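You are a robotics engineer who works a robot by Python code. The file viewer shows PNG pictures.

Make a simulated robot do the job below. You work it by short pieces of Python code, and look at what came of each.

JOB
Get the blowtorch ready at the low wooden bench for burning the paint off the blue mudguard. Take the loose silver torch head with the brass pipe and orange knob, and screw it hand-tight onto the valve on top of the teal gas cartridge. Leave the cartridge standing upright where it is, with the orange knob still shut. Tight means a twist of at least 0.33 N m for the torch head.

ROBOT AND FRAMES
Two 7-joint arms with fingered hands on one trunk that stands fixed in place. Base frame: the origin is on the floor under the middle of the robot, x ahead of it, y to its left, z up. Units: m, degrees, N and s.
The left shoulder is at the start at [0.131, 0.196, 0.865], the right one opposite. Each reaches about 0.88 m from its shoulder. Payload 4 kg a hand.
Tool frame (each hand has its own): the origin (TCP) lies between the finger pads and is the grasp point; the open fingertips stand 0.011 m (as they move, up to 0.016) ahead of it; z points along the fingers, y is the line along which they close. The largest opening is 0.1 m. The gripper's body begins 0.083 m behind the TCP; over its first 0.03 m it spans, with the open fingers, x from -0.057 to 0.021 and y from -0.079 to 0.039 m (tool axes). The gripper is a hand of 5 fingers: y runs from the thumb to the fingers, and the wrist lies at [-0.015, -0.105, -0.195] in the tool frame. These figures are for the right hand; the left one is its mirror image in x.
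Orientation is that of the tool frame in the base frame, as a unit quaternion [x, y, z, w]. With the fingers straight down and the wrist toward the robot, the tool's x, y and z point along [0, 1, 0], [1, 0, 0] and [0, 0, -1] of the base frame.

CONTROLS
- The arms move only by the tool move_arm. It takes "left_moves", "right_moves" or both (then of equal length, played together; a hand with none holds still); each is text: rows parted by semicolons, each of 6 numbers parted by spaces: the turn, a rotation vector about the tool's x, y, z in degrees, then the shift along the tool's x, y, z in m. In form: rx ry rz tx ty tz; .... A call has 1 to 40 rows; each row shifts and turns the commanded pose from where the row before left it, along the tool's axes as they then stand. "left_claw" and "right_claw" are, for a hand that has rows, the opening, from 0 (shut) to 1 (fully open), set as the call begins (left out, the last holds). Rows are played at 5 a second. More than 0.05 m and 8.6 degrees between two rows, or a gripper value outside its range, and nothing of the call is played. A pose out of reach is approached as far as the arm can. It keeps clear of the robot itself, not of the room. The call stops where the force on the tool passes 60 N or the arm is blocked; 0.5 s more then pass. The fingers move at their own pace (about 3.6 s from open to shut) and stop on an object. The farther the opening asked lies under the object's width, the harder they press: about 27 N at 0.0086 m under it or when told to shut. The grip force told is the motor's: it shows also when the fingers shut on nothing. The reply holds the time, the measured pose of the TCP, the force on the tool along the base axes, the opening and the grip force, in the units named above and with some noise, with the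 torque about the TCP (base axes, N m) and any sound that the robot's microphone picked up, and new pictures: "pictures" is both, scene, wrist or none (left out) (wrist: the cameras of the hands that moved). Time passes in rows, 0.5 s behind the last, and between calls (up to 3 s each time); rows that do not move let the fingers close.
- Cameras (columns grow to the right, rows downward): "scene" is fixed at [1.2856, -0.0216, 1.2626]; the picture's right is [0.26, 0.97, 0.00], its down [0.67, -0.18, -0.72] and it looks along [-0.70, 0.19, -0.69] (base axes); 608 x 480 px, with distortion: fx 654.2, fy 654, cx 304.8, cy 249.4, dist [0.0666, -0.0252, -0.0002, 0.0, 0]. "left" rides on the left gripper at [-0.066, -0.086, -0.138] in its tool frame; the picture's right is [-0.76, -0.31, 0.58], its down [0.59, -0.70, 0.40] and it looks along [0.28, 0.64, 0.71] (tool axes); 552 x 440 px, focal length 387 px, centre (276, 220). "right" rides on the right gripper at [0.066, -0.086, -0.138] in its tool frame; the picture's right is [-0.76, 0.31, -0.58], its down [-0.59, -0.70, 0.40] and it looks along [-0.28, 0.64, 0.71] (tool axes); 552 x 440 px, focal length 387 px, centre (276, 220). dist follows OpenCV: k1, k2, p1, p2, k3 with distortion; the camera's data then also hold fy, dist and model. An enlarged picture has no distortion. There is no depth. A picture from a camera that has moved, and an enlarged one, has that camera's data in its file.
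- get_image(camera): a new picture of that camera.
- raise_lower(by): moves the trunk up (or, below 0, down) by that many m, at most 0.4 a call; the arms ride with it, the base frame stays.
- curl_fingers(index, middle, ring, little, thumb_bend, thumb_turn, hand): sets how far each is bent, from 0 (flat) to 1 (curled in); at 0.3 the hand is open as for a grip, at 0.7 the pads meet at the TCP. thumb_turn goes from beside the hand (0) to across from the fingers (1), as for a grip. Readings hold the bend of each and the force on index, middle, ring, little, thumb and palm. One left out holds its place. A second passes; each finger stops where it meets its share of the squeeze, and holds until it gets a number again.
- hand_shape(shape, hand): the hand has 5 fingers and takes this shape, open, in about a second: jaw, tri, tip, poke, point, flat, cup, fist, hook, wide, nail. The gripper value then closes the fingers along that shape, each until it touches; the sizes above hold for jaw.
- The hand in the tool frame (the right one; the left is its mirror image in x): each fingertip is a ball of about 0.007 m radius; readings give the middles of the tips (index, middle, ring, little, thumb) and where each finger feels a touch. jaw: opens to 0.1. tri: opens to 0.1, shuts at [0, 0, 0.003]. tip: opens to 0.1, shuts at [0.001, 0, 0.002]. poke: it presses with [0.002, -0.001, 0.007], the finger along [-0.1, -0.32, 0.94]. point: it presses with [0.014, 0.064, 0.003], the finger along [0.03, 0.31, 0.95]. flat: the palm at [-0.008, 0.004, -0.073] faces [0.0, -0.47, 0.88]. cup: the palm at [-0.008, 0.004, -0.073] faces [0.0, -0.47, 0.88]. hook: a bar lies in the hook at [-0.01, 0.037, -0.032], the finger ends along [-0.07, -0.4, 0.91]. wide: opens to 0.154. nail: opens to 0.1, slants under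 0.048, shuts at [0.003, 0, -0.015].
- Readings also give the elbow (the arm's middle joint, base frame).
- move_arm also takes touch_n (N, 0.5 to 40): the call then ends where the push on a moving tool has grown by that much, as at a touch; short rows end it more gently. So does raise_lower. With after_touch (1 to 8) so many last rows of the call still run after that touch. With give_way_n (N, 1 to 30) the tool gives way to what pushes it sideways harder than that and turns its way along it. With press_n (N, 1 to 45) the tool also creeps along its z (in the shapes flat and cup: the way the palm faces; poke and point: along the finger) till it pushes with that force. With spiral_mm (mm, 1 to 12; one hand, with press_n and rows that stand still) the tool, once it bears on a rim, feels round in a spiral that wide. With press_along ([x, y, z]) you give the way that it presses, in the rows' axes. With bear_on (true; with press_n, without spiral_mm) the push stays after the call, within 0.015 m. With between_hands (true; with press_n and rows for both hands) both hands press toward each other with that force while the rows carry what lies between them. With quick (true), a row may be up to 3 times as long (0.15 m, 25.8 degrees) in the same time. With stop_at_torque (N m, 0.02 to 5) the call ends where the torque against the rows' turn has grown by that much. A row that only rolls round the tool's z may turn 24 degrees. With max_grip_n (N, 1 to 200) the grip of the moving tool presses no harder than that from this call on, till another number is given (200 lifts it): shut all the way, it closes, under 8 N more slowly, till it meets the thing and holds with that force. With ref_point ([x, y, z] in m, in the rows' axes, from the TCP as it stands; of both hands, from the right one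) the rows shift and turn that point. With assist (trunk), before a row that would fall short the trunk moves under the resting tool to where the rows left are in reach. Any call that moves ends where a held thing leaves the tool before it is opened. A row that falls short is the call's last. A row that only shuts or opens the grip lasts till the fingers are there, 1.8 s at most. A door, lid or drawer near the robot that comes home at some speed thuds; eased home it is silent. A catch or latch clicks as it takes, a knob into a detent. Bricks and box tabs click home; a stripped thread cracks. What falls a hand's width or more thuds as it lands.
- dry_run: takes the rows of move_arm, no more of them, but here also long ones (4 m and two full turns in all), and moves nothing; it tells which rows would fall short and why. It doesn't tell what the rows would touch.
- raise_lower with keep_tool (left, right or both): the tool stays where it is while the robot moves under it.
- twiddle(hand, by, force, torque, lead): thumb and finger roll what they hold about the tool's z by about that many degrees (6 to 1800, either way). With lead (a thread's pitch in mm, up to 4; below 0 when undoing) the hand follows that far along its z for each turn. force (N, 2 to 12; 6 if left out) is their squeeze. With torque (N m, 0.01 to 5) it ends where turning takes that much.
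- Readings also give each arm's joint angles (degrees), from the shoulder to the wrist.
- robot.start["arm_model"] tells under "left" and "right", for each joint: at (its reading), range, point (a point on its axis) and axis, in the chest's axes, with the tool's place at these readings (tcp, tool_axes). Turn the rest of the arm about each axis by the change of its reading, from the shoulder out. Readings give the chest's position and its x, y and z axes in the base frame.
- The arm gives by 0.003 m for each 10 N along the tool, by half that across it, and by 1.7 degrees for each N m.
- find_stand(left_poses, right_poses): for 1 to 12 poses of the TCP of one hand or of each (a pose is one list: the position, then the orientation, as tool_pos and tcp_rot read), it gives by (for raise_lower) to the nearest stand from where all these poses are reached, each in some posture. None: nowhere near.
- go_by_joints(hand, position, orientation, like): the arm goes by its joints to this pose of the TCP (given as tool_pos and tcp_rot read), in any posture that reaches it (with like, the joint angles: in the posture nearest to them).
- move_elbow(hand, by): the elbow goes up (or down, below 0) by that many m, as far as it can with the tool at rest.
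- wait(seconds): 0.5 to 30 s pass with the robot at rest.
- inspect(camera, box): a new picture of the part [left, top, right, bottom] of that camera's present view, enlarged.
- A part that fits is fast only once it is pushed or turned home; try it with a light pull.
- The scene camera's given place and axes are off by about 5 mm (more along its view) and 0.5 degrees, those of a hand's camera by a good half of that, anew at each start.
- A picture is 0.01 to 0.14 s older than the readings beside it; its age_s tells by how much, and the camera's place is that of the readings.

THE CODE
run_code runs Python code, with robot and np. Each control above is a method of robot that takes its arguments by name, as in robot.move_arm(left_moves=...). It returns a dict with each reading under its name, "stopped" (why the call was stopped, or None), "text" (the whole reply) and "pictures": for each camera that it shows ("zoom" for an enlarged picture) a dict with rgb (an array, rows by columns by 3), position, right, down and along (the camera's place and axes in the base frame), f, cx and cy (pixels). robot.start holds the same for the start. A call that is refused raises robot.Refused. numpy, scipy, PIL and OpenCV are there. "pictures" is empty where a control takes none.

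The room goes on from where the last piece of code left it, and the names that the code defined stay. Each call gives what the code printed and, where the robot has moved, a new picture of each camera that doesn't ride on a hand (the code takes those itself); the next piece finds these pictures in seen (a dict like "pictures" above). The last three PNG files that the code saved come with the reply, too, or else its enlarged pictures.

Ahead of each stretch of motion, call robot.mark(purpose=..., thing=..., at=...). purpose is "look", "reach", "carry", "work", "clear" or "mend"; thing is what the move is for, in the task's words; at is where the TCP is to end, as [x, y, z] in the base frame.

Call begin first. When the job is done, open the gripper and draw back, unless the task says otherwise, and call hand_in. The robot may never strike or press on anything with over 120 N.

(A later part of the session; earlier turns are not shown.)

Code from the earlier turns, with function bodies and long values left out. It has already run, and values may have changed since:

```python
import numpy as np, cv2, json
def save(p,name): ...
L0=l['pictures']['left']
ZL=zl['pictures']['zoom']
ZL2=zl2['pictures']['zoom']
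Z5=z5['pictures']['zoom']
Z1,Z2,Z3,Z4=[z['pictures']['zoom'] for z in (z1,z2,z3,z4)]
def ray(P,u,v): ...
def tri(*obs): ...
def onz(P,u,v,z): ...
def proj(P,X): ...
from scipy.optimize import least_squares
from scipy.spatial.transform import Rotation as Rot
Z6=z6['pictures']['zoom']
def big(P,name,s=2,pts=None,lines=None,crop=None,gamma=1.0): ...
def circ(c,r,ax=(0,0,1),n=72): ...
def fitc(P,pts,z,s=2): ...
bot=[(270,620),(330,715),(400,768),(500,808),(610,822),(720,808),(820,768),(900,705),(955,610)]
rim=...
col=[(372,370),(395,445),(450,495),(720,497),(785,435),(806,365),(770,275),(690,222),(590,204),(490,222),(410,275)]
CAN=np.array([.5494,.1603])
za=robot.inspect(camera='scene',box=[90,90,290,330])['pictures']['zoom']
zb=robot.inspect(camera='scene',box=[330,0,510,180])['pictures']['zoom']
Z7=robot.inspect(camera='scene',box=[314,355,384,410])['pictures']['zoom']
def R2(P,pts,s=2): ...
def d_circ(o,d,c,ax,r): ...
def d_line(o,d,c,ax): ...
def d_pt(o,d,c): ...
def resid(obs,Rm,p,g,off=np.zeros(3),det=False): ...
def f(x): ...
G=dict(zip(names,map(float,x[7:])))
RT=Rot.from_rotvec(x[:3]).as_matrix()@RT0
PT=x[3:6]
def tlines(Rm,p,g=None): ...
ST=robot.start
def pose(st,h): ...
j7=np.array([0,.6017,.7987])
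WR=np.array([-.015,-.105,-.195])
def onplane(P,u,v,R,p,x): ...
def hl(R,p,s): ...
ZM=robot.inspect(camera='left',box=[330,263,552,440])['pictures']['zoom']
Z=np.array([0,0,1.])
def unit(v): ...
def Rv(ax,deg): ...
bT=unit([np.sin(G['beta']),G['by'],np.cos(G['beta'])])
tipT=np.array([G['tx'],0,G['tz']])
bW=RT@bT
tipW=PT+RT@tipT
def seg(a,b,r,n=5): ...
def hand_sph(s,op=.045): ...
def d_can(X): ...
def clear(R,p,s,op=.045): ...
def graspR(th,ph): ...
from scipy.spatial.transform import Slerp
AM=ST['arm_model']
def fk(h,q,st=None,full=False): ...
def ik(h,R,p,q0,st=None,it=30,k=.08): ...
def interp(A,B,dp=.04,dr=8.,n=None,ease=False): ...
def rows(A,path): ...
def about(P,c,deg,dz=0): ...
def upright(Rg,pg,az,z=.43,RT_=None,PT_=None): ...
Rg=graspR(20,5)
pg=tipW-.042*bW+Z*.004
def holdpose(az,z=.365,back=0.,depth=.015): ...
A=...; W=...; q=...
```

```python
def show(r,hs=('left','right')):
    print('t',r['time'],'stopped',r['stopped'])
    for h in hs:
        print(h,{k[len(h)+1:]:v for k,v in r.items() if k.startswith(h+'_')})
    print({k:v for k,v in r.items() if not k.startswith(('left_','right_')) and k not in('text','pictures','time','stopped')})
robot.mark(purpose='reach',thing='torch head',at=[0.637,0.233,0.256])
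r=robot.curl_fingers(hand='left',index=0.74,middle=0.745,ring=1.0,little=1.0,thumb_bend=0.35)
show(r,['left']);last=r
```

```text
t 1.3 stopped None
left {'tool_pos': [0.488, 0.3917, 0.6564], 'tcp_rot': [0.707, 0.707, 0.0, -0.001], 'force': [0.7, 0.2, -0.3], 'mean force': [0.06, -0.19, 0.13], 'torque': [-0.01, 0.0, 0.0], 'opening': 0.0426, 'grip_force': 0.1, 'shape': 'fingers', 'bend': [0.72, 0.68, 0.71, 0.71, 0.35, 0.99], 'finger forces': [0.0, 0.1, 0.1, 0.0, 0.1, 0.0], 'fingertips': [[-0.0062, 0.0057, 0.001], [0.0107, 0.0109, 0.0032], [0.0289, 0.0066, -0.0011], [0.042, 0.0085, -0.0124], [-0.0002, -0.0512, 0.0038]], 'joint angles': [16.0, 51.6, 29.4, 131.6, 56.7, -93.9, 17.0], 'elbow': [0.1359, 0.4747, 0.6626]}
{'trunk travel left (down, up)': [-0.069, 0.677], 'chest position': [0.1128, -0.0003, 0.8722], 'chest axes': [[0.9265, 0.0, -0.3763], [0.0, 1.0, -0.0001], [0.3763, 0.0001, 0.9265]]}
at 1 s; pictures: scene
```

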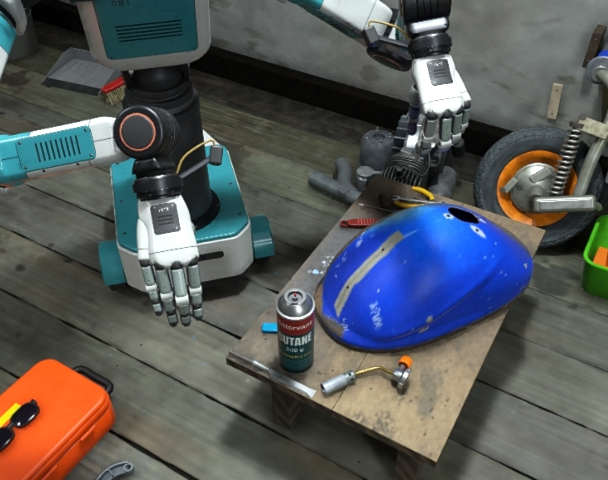

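```python
CMD={'left':pose(last,'left'),'right':pose(last,'right')}
def go(L=None,R=None,**kw):
    global last
    a={}
    if L: a['left_moves']=rows(CMD['left'],L)
    if R: a['right_moves']=rows(CMD['right'],R)
    r=robot.move_arm(**a,**kw);last=r
    for h,P in (('left',L),('right',R)):
        if P:
            CMD[h]=P[-1] if not (r['stopped'] or 'press_n' in kw or 'give_way_n' in kw) else pose(r,h)
            m=pose(r,h);print(h,'err mm',(m[1]-P[-1][1])*1000,'deg',np.degrees(Rot.from_matrix(m[0]@P[-1][0].T).as_rotvec()))
    return r
Rg=graspR(14,4);cg=np.array([0,-.016,.003]);gc=tipW-.043*bW;pg=gc-Rg@cg
print(pg,clear(Rg,pg,-1,.07))
hov=(Rg,pg+[.012,.008,.07])
L=interp(CMD['left'],hov,n=15,ease=True);Rr_=interp(CMD['right'],holdpose(90,back=.13),n=15,ease=True)
print(min(min(clear(*P,-1,.09).values()) for P in L),min(min(clear(*P,1,.1).values()) for P in Rr_))
d=robot.dry_run(left_moves=rows(CMD['left'],L),right_moves=rows(CMD['right'],Rr_))['text'];print(d)
if d.startswith('every'):
    robot.mark(purpose='reach',thing='torch head',at=pg.tolist())
    r=go(L,Rr_,pictures='wrist');show(r)
    L1=r['pictures']['left'];R1=r['pictures']['right'];big(L1,'l1.png',2,lines=tlines(RT,PT));big(R1,'r1.png',2,lines=tlines(RT,PT)+[circ(np.r_[CAN,z],rr) for z,rr in ((.249,.034),(.409,.0345),(.43,.0188))])
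```

```text
[0.6372 0.2324 0.2594] {'wrist': 0.018, 'flange': 0.02, 'cam': 0.013, 'brk': 0.014, 'palm': 0.04, 'thumb': 0.027, 'fing': 0.105}
0.033 0.08
every row is in reach
left fingertips at the last pose, as now bent (base frame): [[0.655, 0.235, 0.328], [0.655, 0.253, 0.326], [0.647, 0.268, 0.331], [0.649, 0.282, 0.343], [0.599, 0.225, 0.34]]
right fingertips at the last pose, as now bent (base frame): [[0.604, 0.045, 0.372], [0.606, 0.049, 0.355], [0.606, 0.045, 0.338], [0.602, 0.024, 0.323], [0.491, 0.048, 0.366]]
left err mm [-1.1965 -0.9332  1.2209] deg [-0.2386  0.2004  0.2127]
right err mm [ 0.  -0.9  0.7] deg [-0.0573 -0.1718  0.1718]
t 4.8 stopped None
left {'tool_pos': [0.648, 0.2395, 0.3306], 'tcp_rot': [0.603, 0.788, -0.078, -0.102], 'force': [-0.1, 0.6, 0.1], 'torque': [0.01, 0.01, 0.0], 'opening': 0.0372, 'grip_force': 0.1, 'shape': 'fingers', 'bend': [0.74, 0.74, 1.0, 0.97, 0.35, 0.99], 'finger forces': [0.1, 0.0, 0.1, 0.0, 0.0, 0.0], 'fingertips': [[-0.0056, 0.0006, -0.0016], [0.0104, 0.0004, -0.0006], [0.0229, -0.0222, -0.0518], [0.033, -0.0207, -0.0498], [-0.0002, -0.0512, 0.0038]], 'joint angles': [45.5, 19.7, -23.8, 74.1, 11.1, -72.0, 32.2], 'elbow': [0.2868, 0.2998, 0.5767]}
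right {'tool_pos': [0.5494, 0.0444, 0.3657], 'tcp_rot': [0.499, 0.502, 0.5, -0.5], 'force': [-0.3, -0.1, 0.0], 'torque': [0.01, -0.01, 0.0], 'opening': 0.0996, 'grip_force': 0.2, 'shape': 'jaw', 'bend': [0.3, 0.3, 0.3, 0.3, 0.3, 0.98], 'finger forces': [0.0, 0.0, 0.0, 0.0, 0.0, 0.0], 'fingertips': [[0.0066, 0.0554, 0.0001], [-0.0114, 0.0572, 0.0036], [-0.0277, 0.0572, 0.0001], [-0.0432, 0.053, -0.0215], [0.0001, -0.0576, 0.0033]], 'joint angles': [49.4, 24.0, -81.8, 59.7, -142.0, -41.5, -86.9], 'elbow': [0.2842, -0.3074, 0.579]}
{"left joints allow a turn about the tool's z of": [80.0, -80.0], "right joints allow a turn about the tool's z of": [140.0, -30.0], 'trunk travel left (down, up)': [-0.069, 0.677], 'chest position': [0.1127, -0.0004, 0.8723], 'chest axes': [[0.9266, 0.0001, -0.376], [-0.0001, 1.0, 0.0], [0.376, 0.0, 0.9266]]}
at 5 s; pictures: scene, l1.png, r1.png
```

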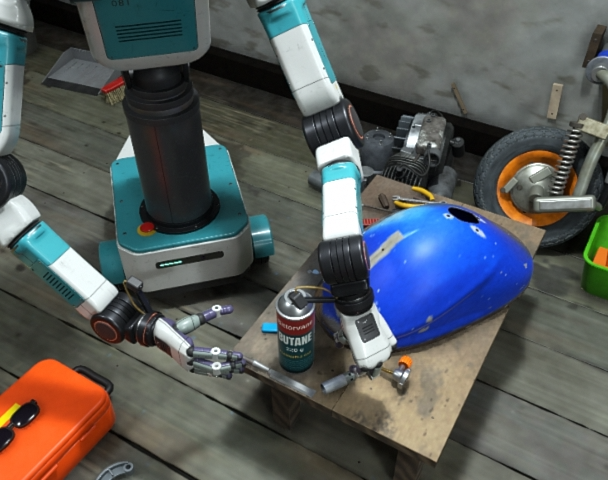

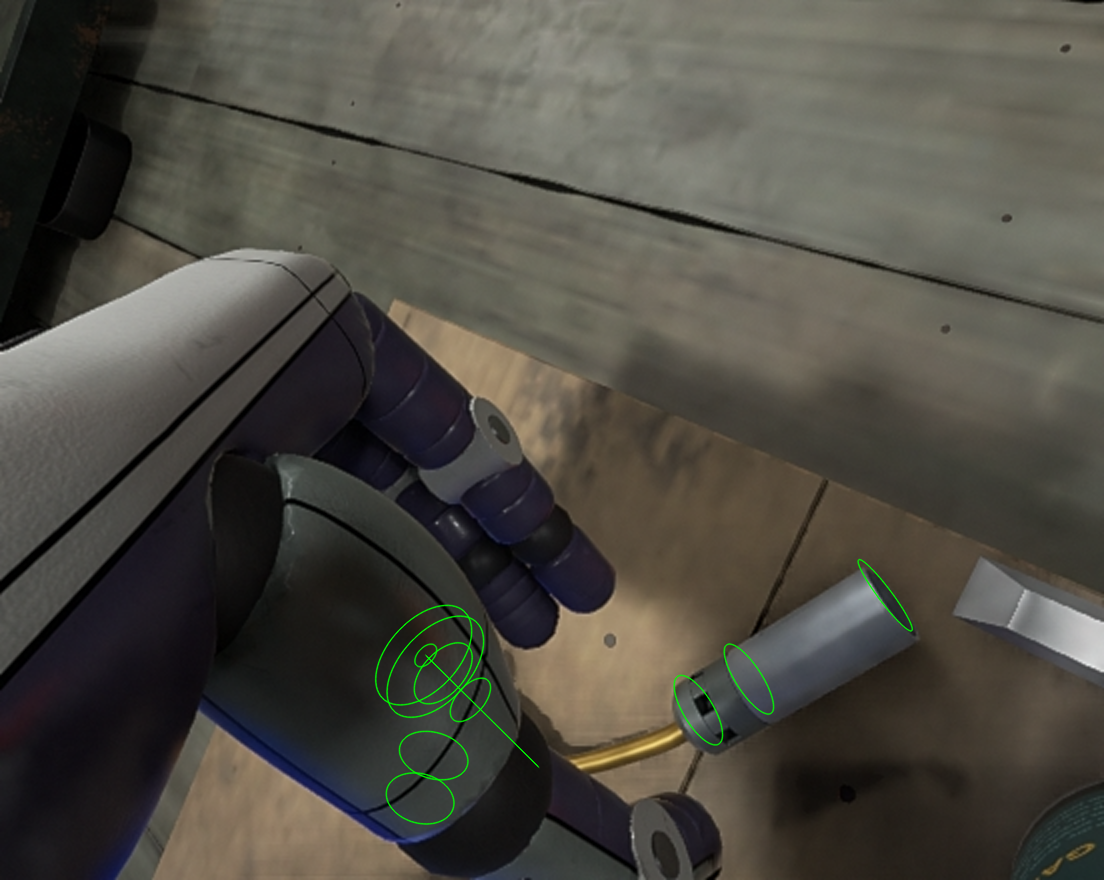

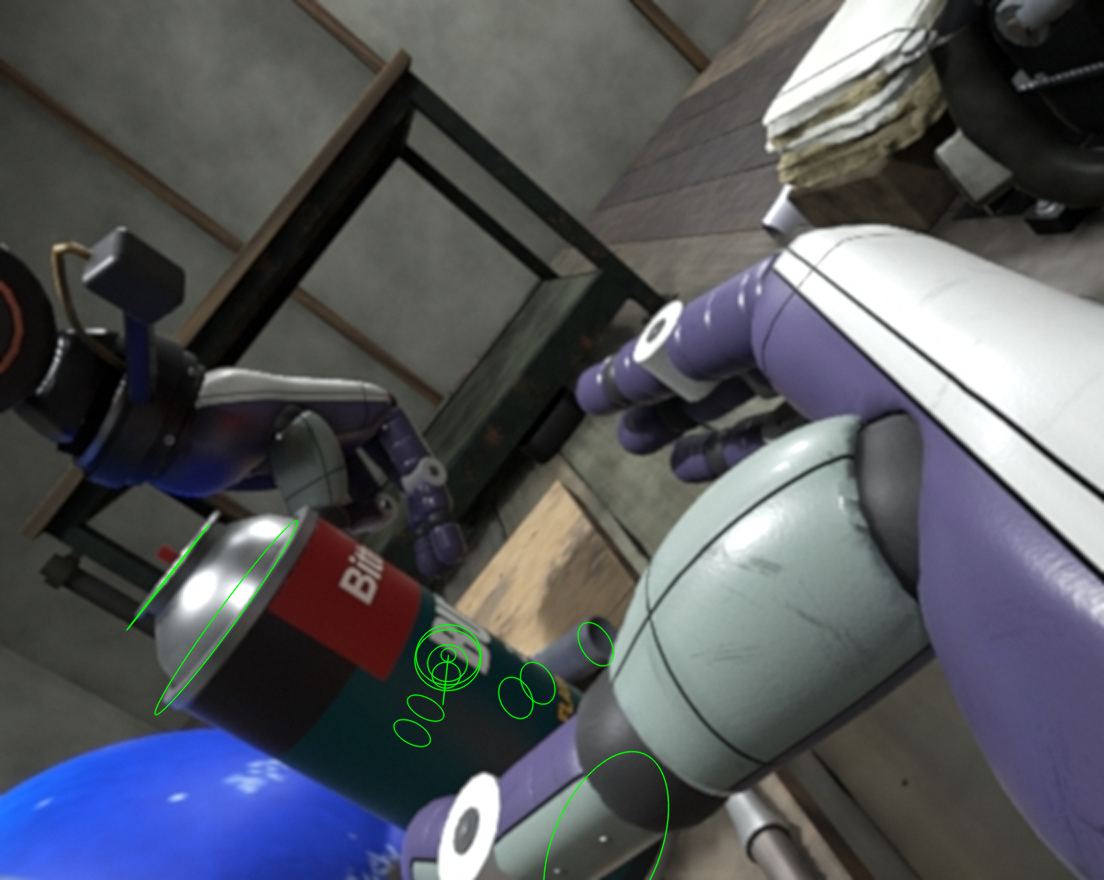

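```python
def insp(c,box): return robot.inspect(camera=c,box=box)['pictures']['zoom']
st1=last
La=insp('left',[230,220,506,440]);big(La,'la.png',2,gamma=.75)
Ra=insp('right',[40,225,200,365]);big(Ra,'ra.png',2,gamma=.75)
Rb=insp('right',[180,170,400,345]);big(Rb,'rb.png',2,gamma=.7)
print(La['position'],L1['position'],La['along'],L1['along'],Ra['position'],R1['position'],Ra['along'],R1['along'])
```

```text
[0.6197 0.1524 0.4816] [0.6197 0.1524 0.4816] [ 0.3459  0.441  -0.8281] [ 0.3459  0.441  -0.8281] [ 0.4626 -0.0939  0.4325] [ 0.4626 -0.0939  0.4325] [ 0.6413  0.7138 -0.2814] [ 0.6413  0.7138 -0.2814]
at 5 s; pictures: la.png, ra.png, rb.png
```

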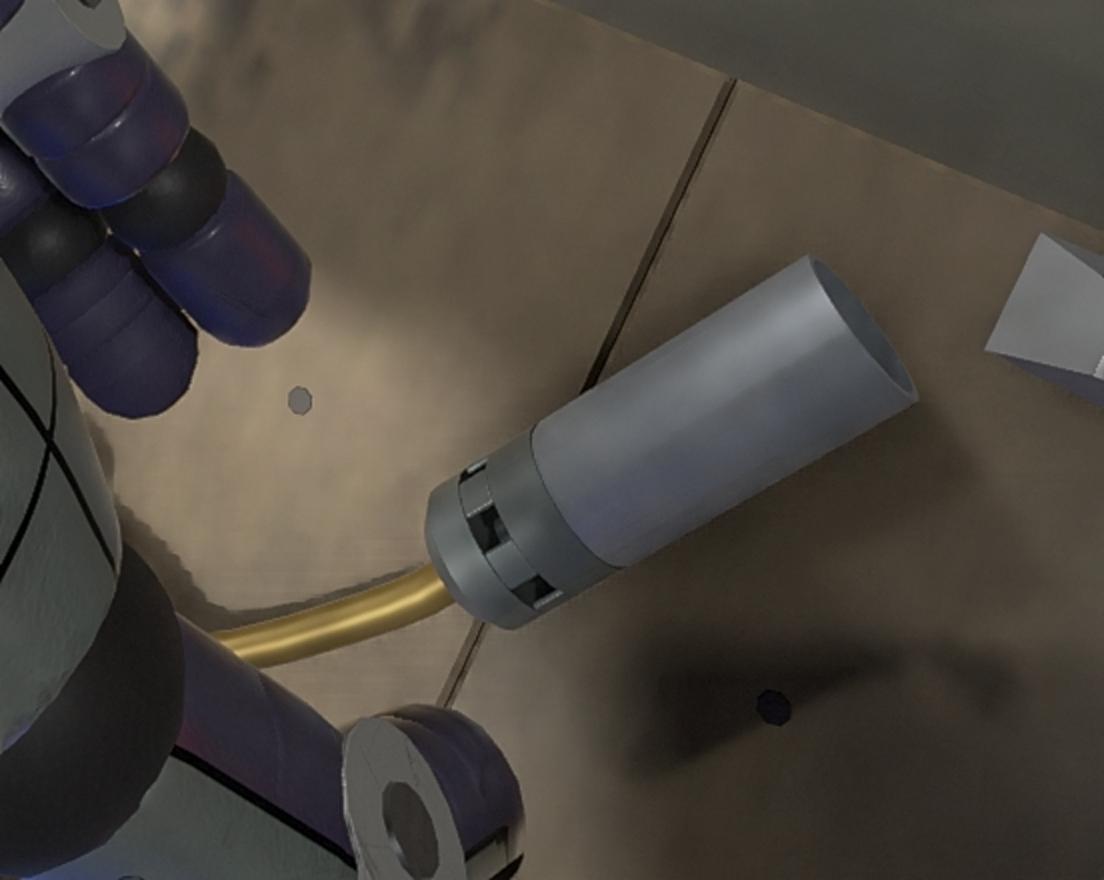

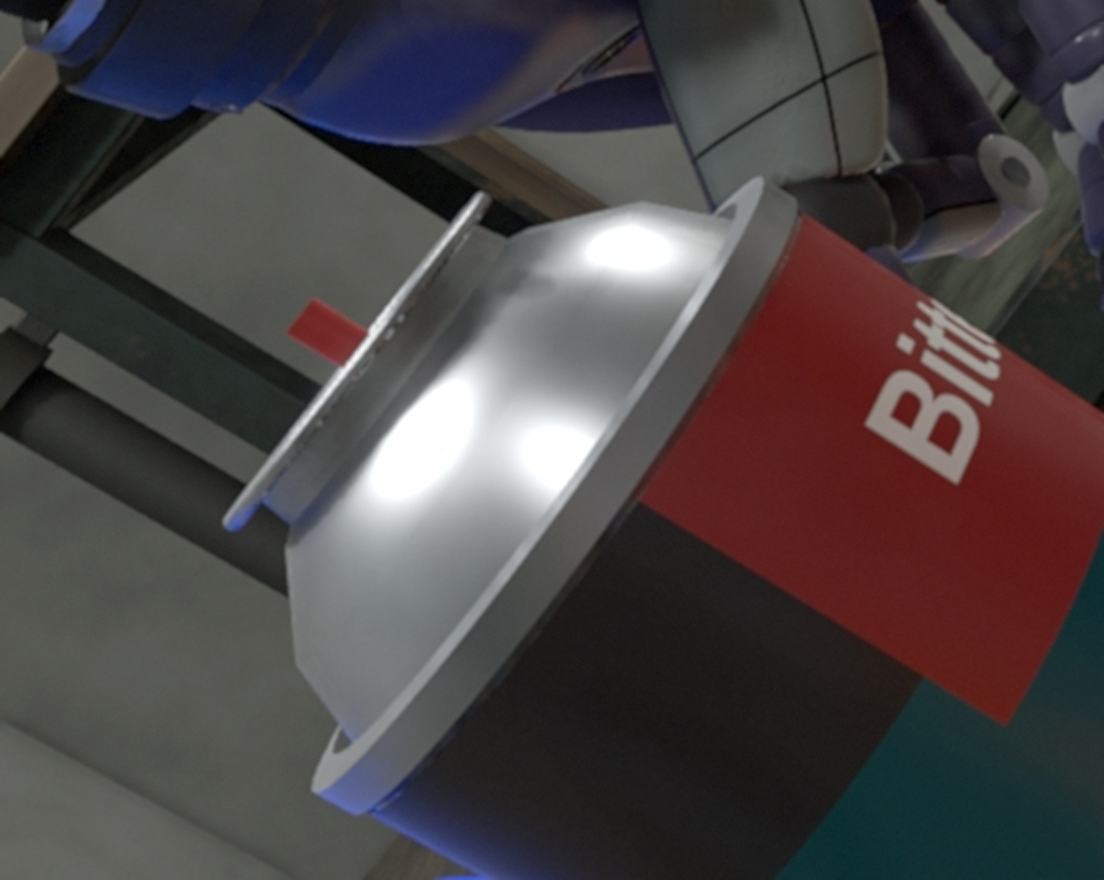

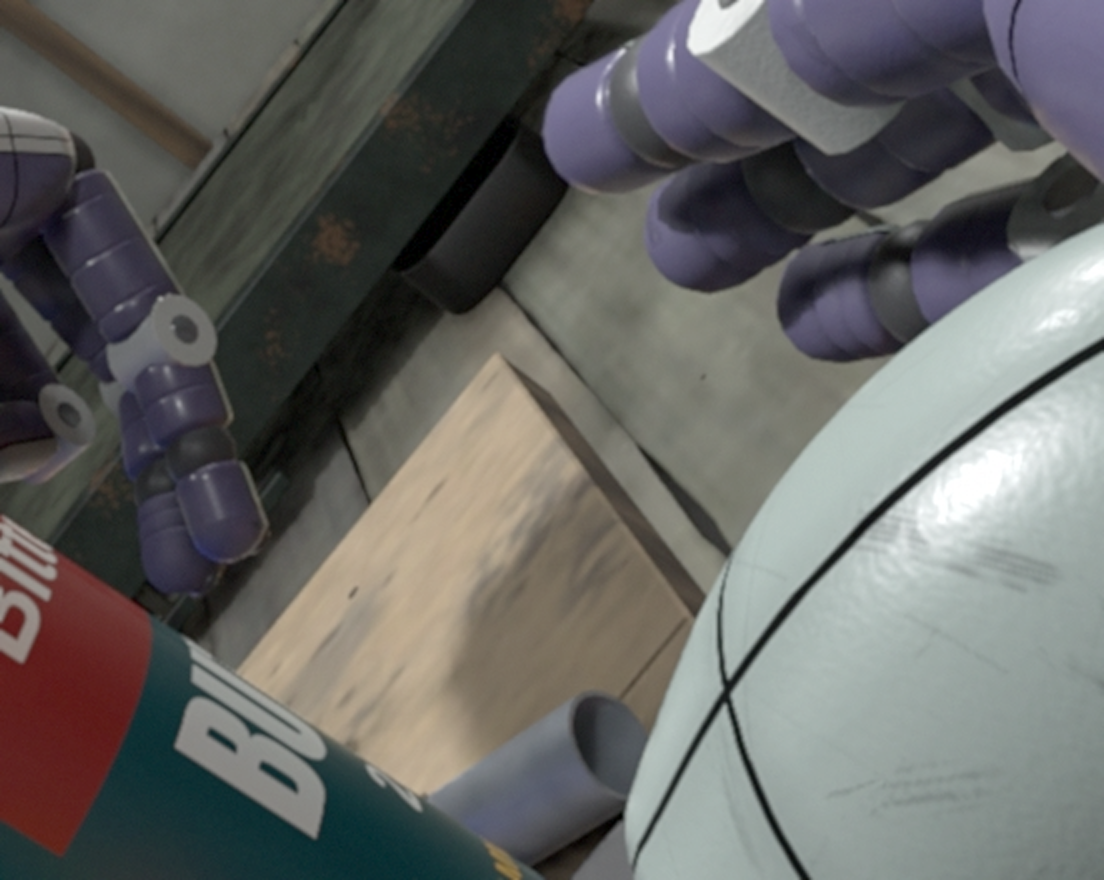

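```python
Sa=insp('scene',[415,440,455,472]);Sb=insp('scene',[335,345,395,395]);Sc=insp('scene',[185,295,255,385])
big(Sa,'sa.png',2,gamma=.7);big(Sb,'sb.png',2,gamma=.7,lines=[circ(pose(st1,'left')[1]+pose(st1,'left')[0]@np.array(t),.007,ray(Sb,304,240)[1]) for t in st1['left_fingertips']]);big(Sc,'sc.png',2,gamma=.7,lines=[circ(pose(st1,'right')[1]+pose(st1,'right')[0]@np.array(t),.007,ray(Sc,304,240)[1]) for t in st1['right_fingertips']])
```

```text
at 5 s; pictures: sa.png, sb.png, sc.png
```

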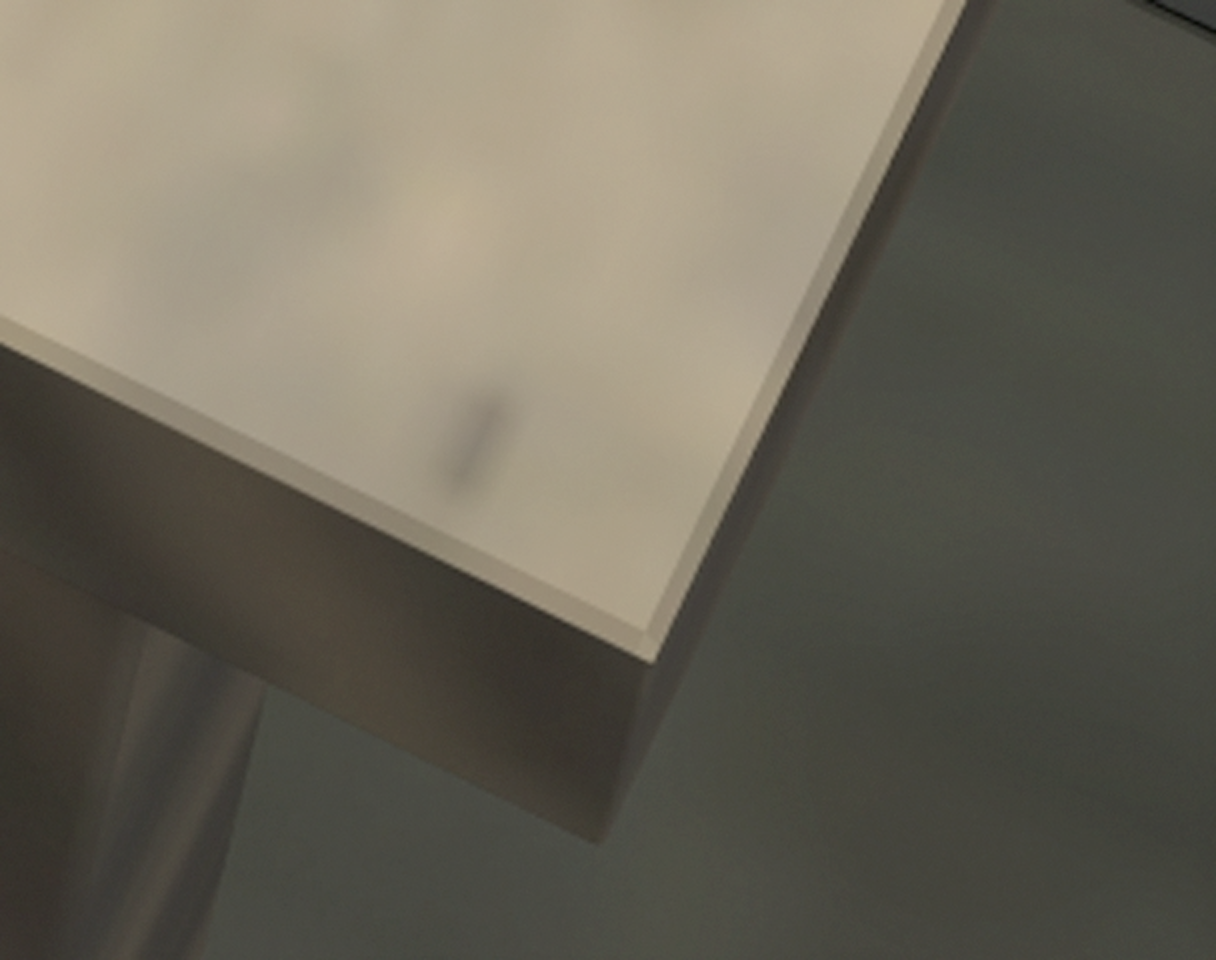

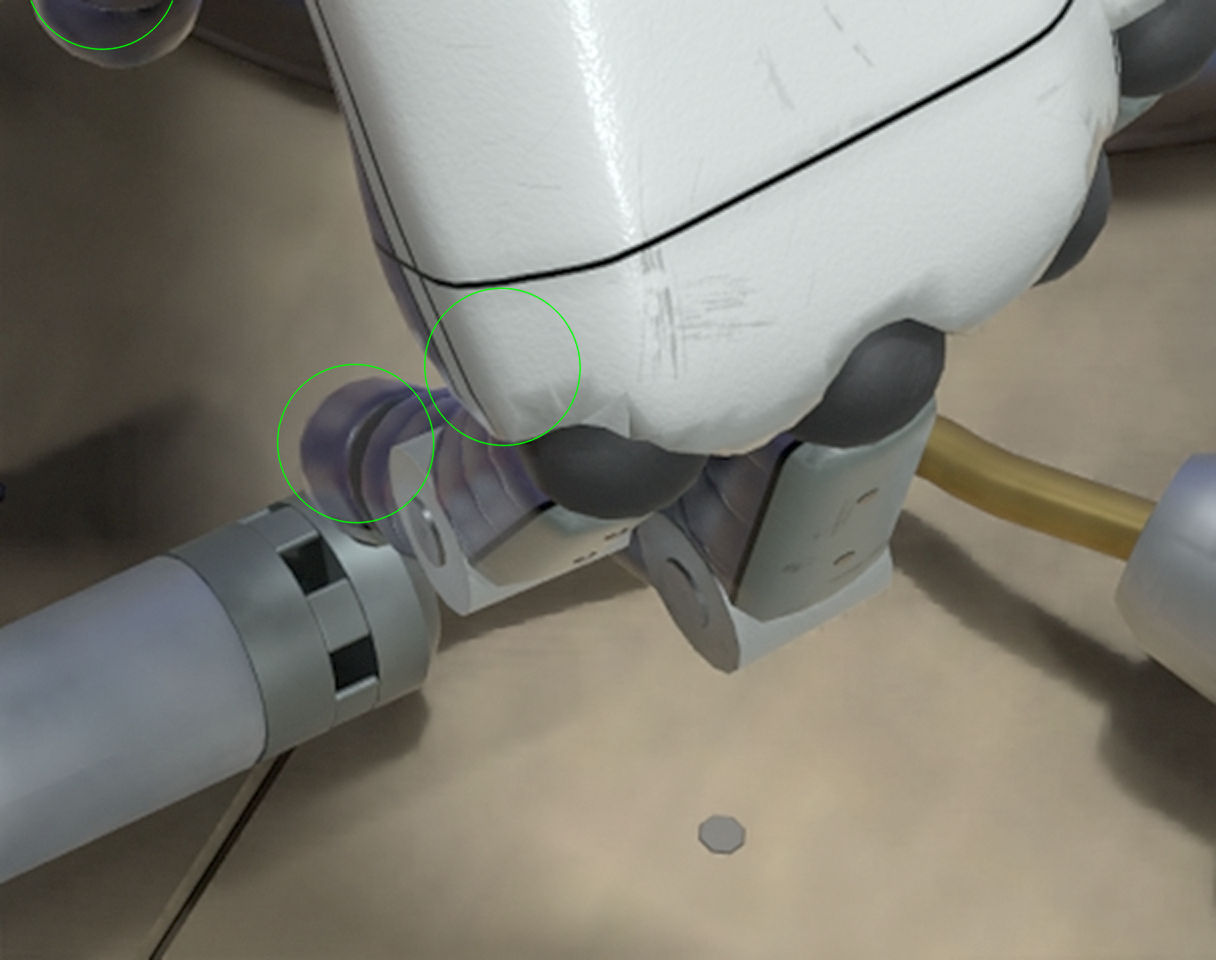

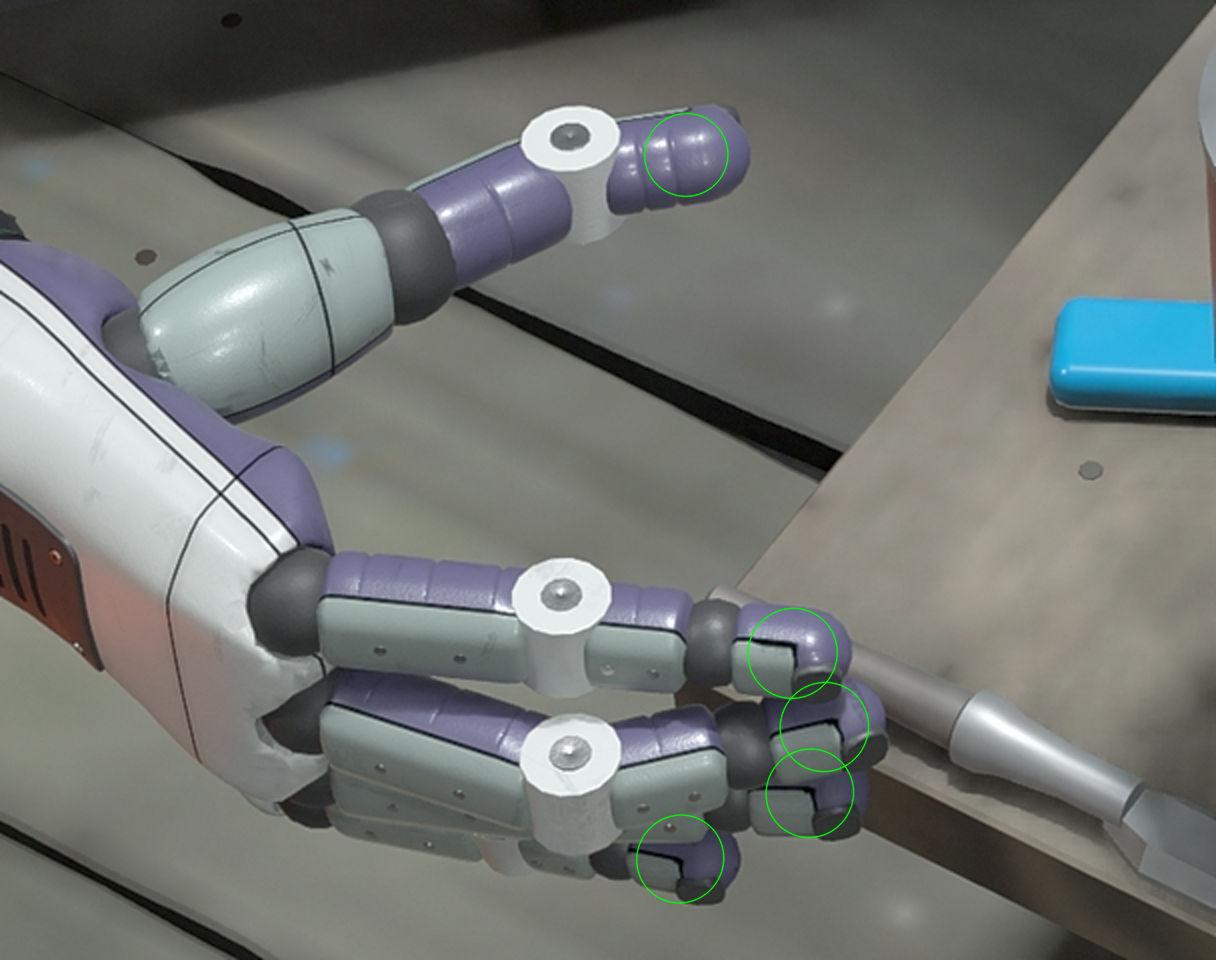

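```python
def corr(P,c):
    Rm=np.array([P['right'],P['down'],P['along']]).T;Q=dict(P);Rn=Rm@Rot.from_rotvec(c[:3]).as_matrix()
    Q['position']=P['position']+Rm@c[3:];Q['right'],Q['down'],Q['along']=Rn.T;return Q
def ry(P,uv,s=2): return ray(P,(uv[0]+.5)/s-.5,(uv[1]+.5)/s-.5)
def tipw(st,h,i): R,p=pose(st,h);return p+R@np.array(st[h+'_fingertips'][i])
known=[('s',Sb,(379,457),tipw(st1,'left',0)),('s',Sb,(116,-18),tipw(st1,'left',4)),('s',Sc,(700,153),tipw(st1,'right',4)),('s',Sc,(806,653),tipw(st1,'right',0)),('s',Sc,(839,724),tipw(st1,'right',1)),('s',Sc,(696,858),tipw(st1,'right',3)),
 ('s',zb,(690,889),tipw(ST,'left',0)),('s',zb,(562,682),tipw(ST,'left',4)),('s',zb,(856,796),tipw(ST,'left',3)),('s',za,(639,899),tipw(ST,'right',0)),('s',za,(481,881),tipw(ST,'right',3)),
 ('l',La,(247,283),tipw(st1,'left',0)),('l',La,(135,355),tipw(st1,'left',1)),
 ('r',Rb,(227,522),tipw(st1,'left',0)),('r',Rb,(181,556),tipw(st1,'left',1)),('r',Rb,(607,130),tipw(st1,'right',0)),('r',Rb,(707,230),tipw(st1,'right',1)),('r',Rb,(837,303),tipw(st1,'right',2))]
ties={'n1':[('s',Z7,(988,584),2),('l',ZL2,(919,144),2),('l',La,(300,401),2)],
 'n2':[('s',Z7,(321,273),2),('l',ZL,(1092,455),2),('l',La,(774,708),2)],
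 'seam':[('s',Z1,(277,740),2),('l',ZL,(873,29),2),('l',La,(731,79),2),('r',Rb,(692,617),2)],
 'corner':[('s',Sa,(650,650),2),('l',L0,(384,182),1),('l',L1,(394,299),2),('r',Rb,(499,354),2)],
 'hole2':[('s',Z4,(311,145),1),('l',ZM,(869,618),2)],'dot':[('s',Z4,(297,204),1),('l',ZM,(808,240),2)]}
tk=list(ties);X0=np.array([tri(*[(P,(uv[0]+.5)/s-.5,(uv[1]+.5)/s-.5) for c,P,uv,s in ties[k]])[0] for k in tk])
canobs=[('s',Z6,'bot',bot),('s',Z5,'rim',rim),('s',Z5,'col',col),('r',Ra,'col',[(481,191),(222,521)]),('r',Ra,'rim',[(762,177),(313,790),(620,428),(470,635)]),('l',L1,'bot',[(1012,868),(1030,828),(1065,795),(1098,779)])]
bur=[('s',Z7,'tip',[(122,498),(110,525),(120,580),(155,650),(200,691),(215,668),(200,600),(165,530)]),('s',Z7,'mid',[(487,332),(520,360),(555,415),(575,470),(577,510)]),('s',Z7,'bur',[(200,461),(300,415),(440,352),(300,646),(400,599),(520,542)]),
 ('l',La,'tip',[(810,255),(918,400),(865,305),(895,350),(828,305),(870,365)]),('l',La,'mid',[(531,432),(540,480),(575,535),(618,568)]),('l',La,'bur',[(600,383),(780,274),(700,523),(880,422)]),
 ('r',Rb,'tip',[(592,692),(570,722),(585,768),(622,796),(628,706)]),('l',ZL,'mid',[(812,288),(870,312),(922,368)]),('l',ZL,'tip',[(1022,79),(1060,91),(1096,118)])]
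def fb(x,det=False):
    C=dict(s=x[:6],l=x[6:12],r=x[12:18]);X=x[18:36].reshape(-1,3);cx,cy,zb_,zr,zc,zs,r1,r2,r3=x[36:45];tp=x[45:48];bd=unit([x[48],-1,x[49]]);rb,lm=x[50:52];D={}
    D['prior']=np.r_[C['s']/[.007,.007,.007,.004,.004,.008],C['l']/[.004,.004,.004,.002,.002,.003],C['r']/[.004,.004,.004,.002,.002,.003]]
    D['known']=np.concatenate([d_pt(*ry(corr(P,C[c]),uv),W)/.0007 for c,P,uv,W in known])
    D['ties']=np.concatenate([d_pt(*ry(corr(P,C[c]),uv,s),X[i])/(.0004 if i<2 else .001) for i,k in enumerate(tk) for c,P,uv,s in ties[k]])
    D['flat']=(X[:4,2]-zb_+[-.0003,-.0003,.001,.0007])/.0005
    cc={'bot':(zb_,r1),'rim':(zr,r2),'col':(zc,r3)}
    D['can']=np.r_[[d_circ(*ry(corr(P,C[c]),uv),[cx,cy,cc[k][0]],Z,cc[k][1])/.0005 for c,P,k,pts in canobs for uv in pts],d_pt(*ry(corr(Z5,C['s']),(588,313)),np.array([cx,cy,zs]))/.0003,d_pt(*ry(corr(Ra,C['r']),(301,315)),np.array([cx,cy,zs]))/.0003]
    o=[]
    for c,P,k,pts in bur:
        for uv in pts:
            rr=ry(corr(P,C[c]),uv);o.append((d_line(*rr,tp,bd)-rb if k=='bur' else d_circ(*rr,tp-bd*lm*(k=='mid'),bd,rb))/.0005)
    D['bur']=np.array(o)
    return D if det else np.concatenate(list(D.values()))
x0=np.r_[np.zeros(18),X0.ravel(),.552,.159,.249,.409,.43,.436,.034,.0345,.0188,tipW,.25,.02,.0107,.044];x0[3]=-.002
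rb_=least_squares(fb,x0,x_scale='jac',loss='soft_l1',max_nfev=60);x=rb_.x
print(rb_.cost,{k:round(float(np.abs(v).max()),1) for k,v in fb(x,True).items()})
CC=dict(scene=x[:6],left=x[6:12],right=x[12:18]);print(CC);print(x[18:36].reshape(-1,3));print('can',x[36:45]);print('burner',x[45:48],unit([x[48],-1,x[49]]),x[50:52])
```

```text
25.48067425708151 {'prior': 1.9, 'known': 1.5, 'ties': 5.0, 'flat': 0.2, 'can': 0.8, 'bur': 1.0}
{'scene': array([ 0.0023, -0.0039, -0.001 ,  0.0023,  0.002 , -0.0022]), 'left': array([-0.0029,  0.0024,  0.0028, -0.0002, -0.0009,  0.0057]), 'right': array([-0.0064, -0.0051,  0.0001, -0.0024,  0.0028,  0.0014])}
[[0.645  0.2746 0.2491]
 [0.5887 0.2181 0.2492]
 [0.6692 0.1933 0.2479]
 [0.8082 0.3335 0.248 ]
 [0.4534 0.3548 0.4055]
 [0.5169 0.3197 0.3691]]
can [0.5484 0.158  0.2488 0.409  0.4301 0.4364 0.0338 0.0346 0.0188]
burner [0.6313 0.1876 0.2606] [ 0.2409 -0.9704  0.0166] [0.0107 0.0443]
at 5 s; pictures: none, as the robot has not moved
```

```python
CAN=x[36:38].copy();ZB=x[38];ZCOL=x[40];ZSTEM=x[41];tipW=x[45:48].copy();bW=unit([x[48],-1,x[49]])
Rg=graspR(15,3.5);nW=unit(np.cross(-Z,-bW));gc=tipW-.0445*bW
fc=np.array([0,.0005,-.0012]);pf=np.r_[(gc+nW*.0212)[:2],ZB+.0087];pg=pf-Rg@fc
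print(nW,pg,Rg.T@(gc-pg),clear(Rg,pg,-1,.08))
print(robot.get_image(camera='left').get('left_tool_pos'),CMD['left'][1])
mid=(Rg,pg+[.001,0,.022])
L=interp(CMD['left'],mid,n=4)+interp(mid,(Rg,pg),n=3)
robot.mark(purpose='reach',thing='torch head',at=pg.tolist())
r=go(L,touch_n=5,pictures='wrist');show(r,['left'])
big(r['pictures']['left'],'l2.png',2,gamma=.75);big(insp('scene',[280,290,430,410]),'s2.png',2,gamma=.8)
```

```text
[ 0.9705  0.241  -0.    ] [0.6404 0.2358 0.2565] [ 0.0001 -0.0206  0.002 ] {'wrist': 0.025, 'flange': 0.029, 'cam': 0.016, 'brk': 0.02, 'palm': 0.049, 'thumb': 0.031, 'fing': 0.112}
None [0.6492 0.2404 0.3294]
left err mm [-0.7573 -0.9812  1.0213] deg [ 0.0082 -0.0359  0.0973]
t 8.3 stopped None
left {'tool_pos': [0.6396, 0.2348, 0.2575], 'tcp_rot': [0.607, 0.784, -0.084, -0.104], 'force': [-0.7, 0.1, 0.9], 'torque': [0.0, -0.03, 0.01], 'opening': 0.0369, 'grip_force': 0.6, 'shape': 'fingers', 'bend': [0.74, 0.74, 1.0, 1.0, 0.35, 0.99], 'finger forces': [0.8, 0.0, 0.0, 0.1, 0.0, 0.0], 'fingertips': [[-0.0056, 0.0006, -0.0016], [0.0104, 0.0004, -0.0006], [0.0231, -0.0214, -0.0513], [0.034, -0.019, -0.054], [-0.0002, -0.0512, 0.0038]], 'touch': [[-0.0101, 0.0012, 0.0075], None, None, None, None], 'joint angles': [45.9, 15.8, -25.1, 59.6, 9.2, -59.6, 31.5], 'elbow': [0.2912, 0.2819, 0.5679]}
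{"left joints allow a turn about the tool's z of": [60.0, -60.0], 'trunk travel left (down, up)': [-0.069, 0.677], 'chest position': [0.1127, -0.0004, 0.8723], 'chest axes': [[0.9266, 0.0001, -0.3761], [-0.0001, 1.0, 0.0], [0.3761, 0.0, 0.9266]]}
at 8 s; pictures: scene, l2.png, s2.png
```

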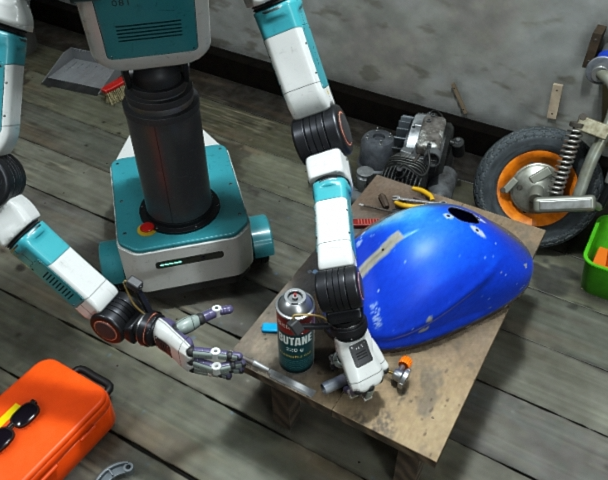

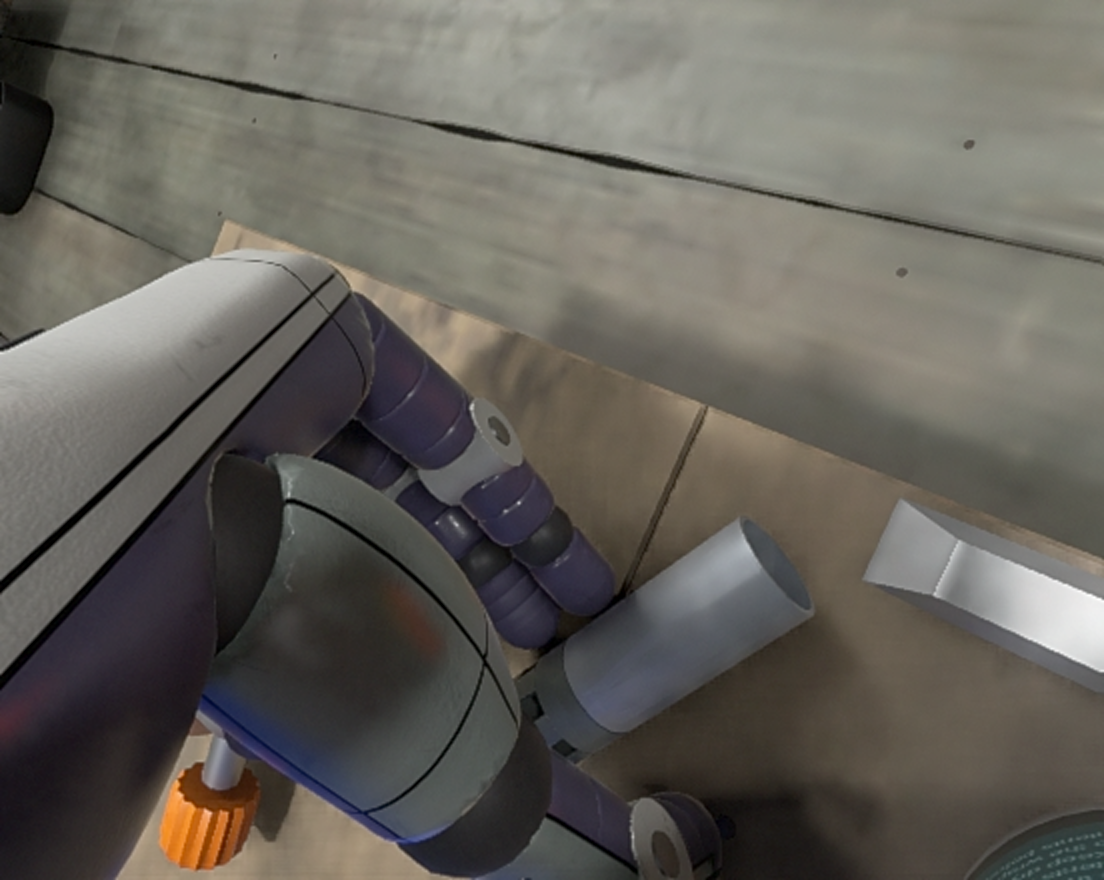

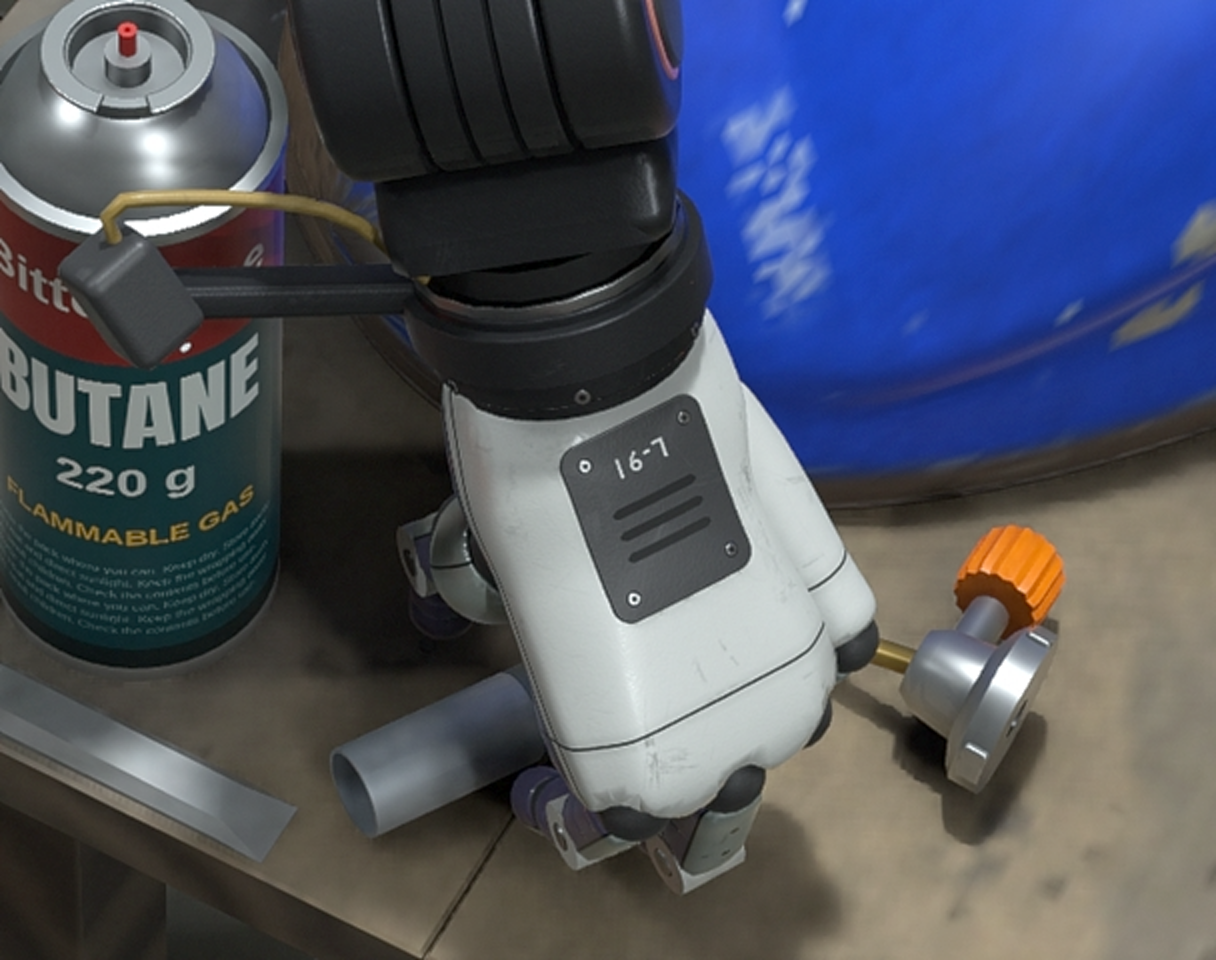

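```python
r=robot.curl_fingers(hand='left',index=0.755,middle=0.755,thumb_bend=0.72);last=r;show(r,['left'])
big(insp('left',[200,200,476,440]),'l3.png',2,gamma=.7)
```

```text
t 9.6 stopped None
left {'tool_pos': [0.6403, 0.2347, 0.2603], 'tcp_rot': [0.607, 0.784, -0.084, -0.103], 'force': [-1.3, 0.5, 6.1], 'mean force': [-1.14, -0.41, 4.28], 'torque': [-0.05, 0.05, 0.07], 'opening': 0.0157, 'grip_force': 25.0, 'shape': 'fingers', 'bend': [0.72, 0.73, 1.0, 1.0, 0.7, 0.99], 'finger forces': [13.3, 12.0, 0.1, 0.0, 25.2, 0.0], 'fingertips': [[-0.0073, 0.0042, 0.0009], [0.0112, 0.0016, -0.0012], [0.0231, -0.0214, -0.0513], [0.034, -0.019, -0.054], [-0.0049, -0.0255, 0.0069]], 'touch': [[-0.0083, 0.0014, 0.0021], [0.0098, -0.0021, -0.0004], None, None, [-0.0032, -0.0213, 0.0038]], 'joint angles': [45.9, 16.0, -25.0, 60.0, 9.4, -60.0, 31.5], 'elbow': [0.2912, 0.2819, 0.5679]}
{'trunk travel left (down, up)': [-0.069, 0.677], 'chest position': [0.1124, -0.0005, 0.8723], 'chest axes': [[0.9268, 0.0001, -0.3757], [-0.0001, 1.0, 0.0001], [0.3757, -0.0001, 0.9268]]}
at 10 s; pictures: scene, l3.png
```

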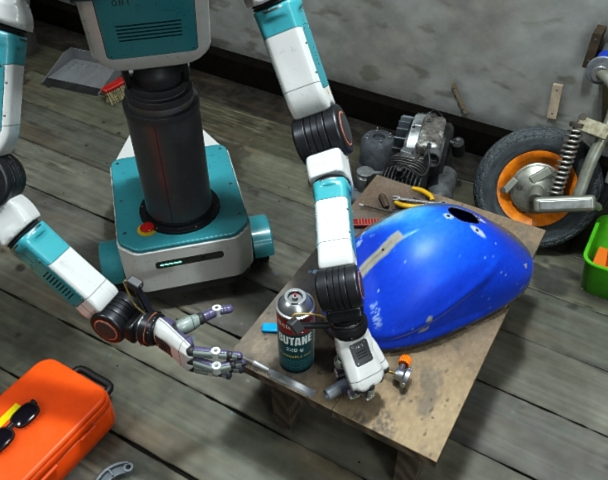

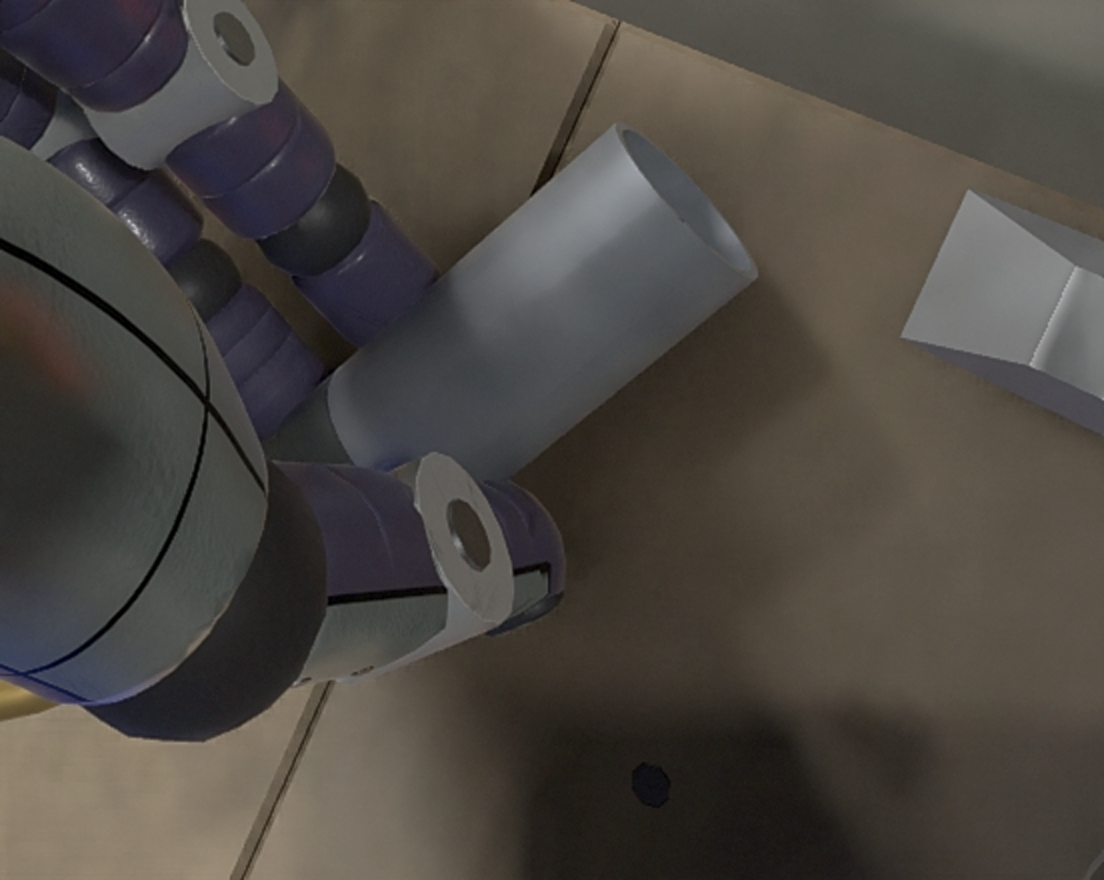

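```python
robot.mark(purpose='carry',thing='torch head',at=[0.49,0.15,0.53])
A=CMD['left'];L=[(A[0],A[1]+np.array([.15*h,.08*h,h])) for h in (.004,.011,.021,.032,.04)]
r=go(L);show(r,['left']);st3=r
L3=insp('left',[200,200,476,440]);big(L3,'l3.png',2,gamma=.7)
S3=insp('scene',[320,325,440,405]);big(S3,'s3.png',2,gamma=.8)
L3f=robot.get_image(camera='left')['pictures']['left'];big(L3f,'l3f.png',2,gamma=.7)
```

```text
left err mm [-1.3573 -1.5812  2.1213] deg [-0.1608 -0.0441  0.0494]
t 11.0 stopped None
left {'tool_pos': [0.645, 0.2374, 0.2986], 'tcp_rot': [0.607, 0.783, -0.085, -0.103], 'force': [0.5, 0.5, -1.2], 'torque': [-0.06, 0.0, 0.0], 'opening': 0.016, 'grip_force': 22.6, 'shape': 'fingers', 'bend': [0.72, 0.72, 1.0, 1.0, 0.7, 1.0], 'finger forces': [10.0, 12.7, 0.0, 0.0, 22.9, 0.1], 'fingertips': [[-0.0078, 0.0038, 0.001], [0.0116, 0.0042, 0.0001], [0.0231, -0.0214, -0.0513], [0.034, -0.019, -0.054], [-0.0022, -0.025, 0.0075]], 'touch': [[-0.0079, 0.0, 0.0005], [0.0106, -0.0006, 0.0009], None, None, [-0.0016, -0.0217, 0.0045]], 'joint angles': [45.4, 17.9, -23.9, 68.0, 10.7, -66.8, 31.0], 'elbow': [0.2894, 0.2929, 0.5731]}
{"left joints allow a turn about the tool's z of": [70.0, -70.0], 'trunk travel left (down, up)': [-0.069, 0.677], 'chest position': [0.1128, -0.0003, 0.8723], 'chest axes': [[0.9265, 0.0001, -0.3762], [-0.0001, 1.0, 0.0], [0.3762, 0.0001, 0.9265]]}
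at 11 s; pictures: scene, l3.png, s3.png, l3f.png
```

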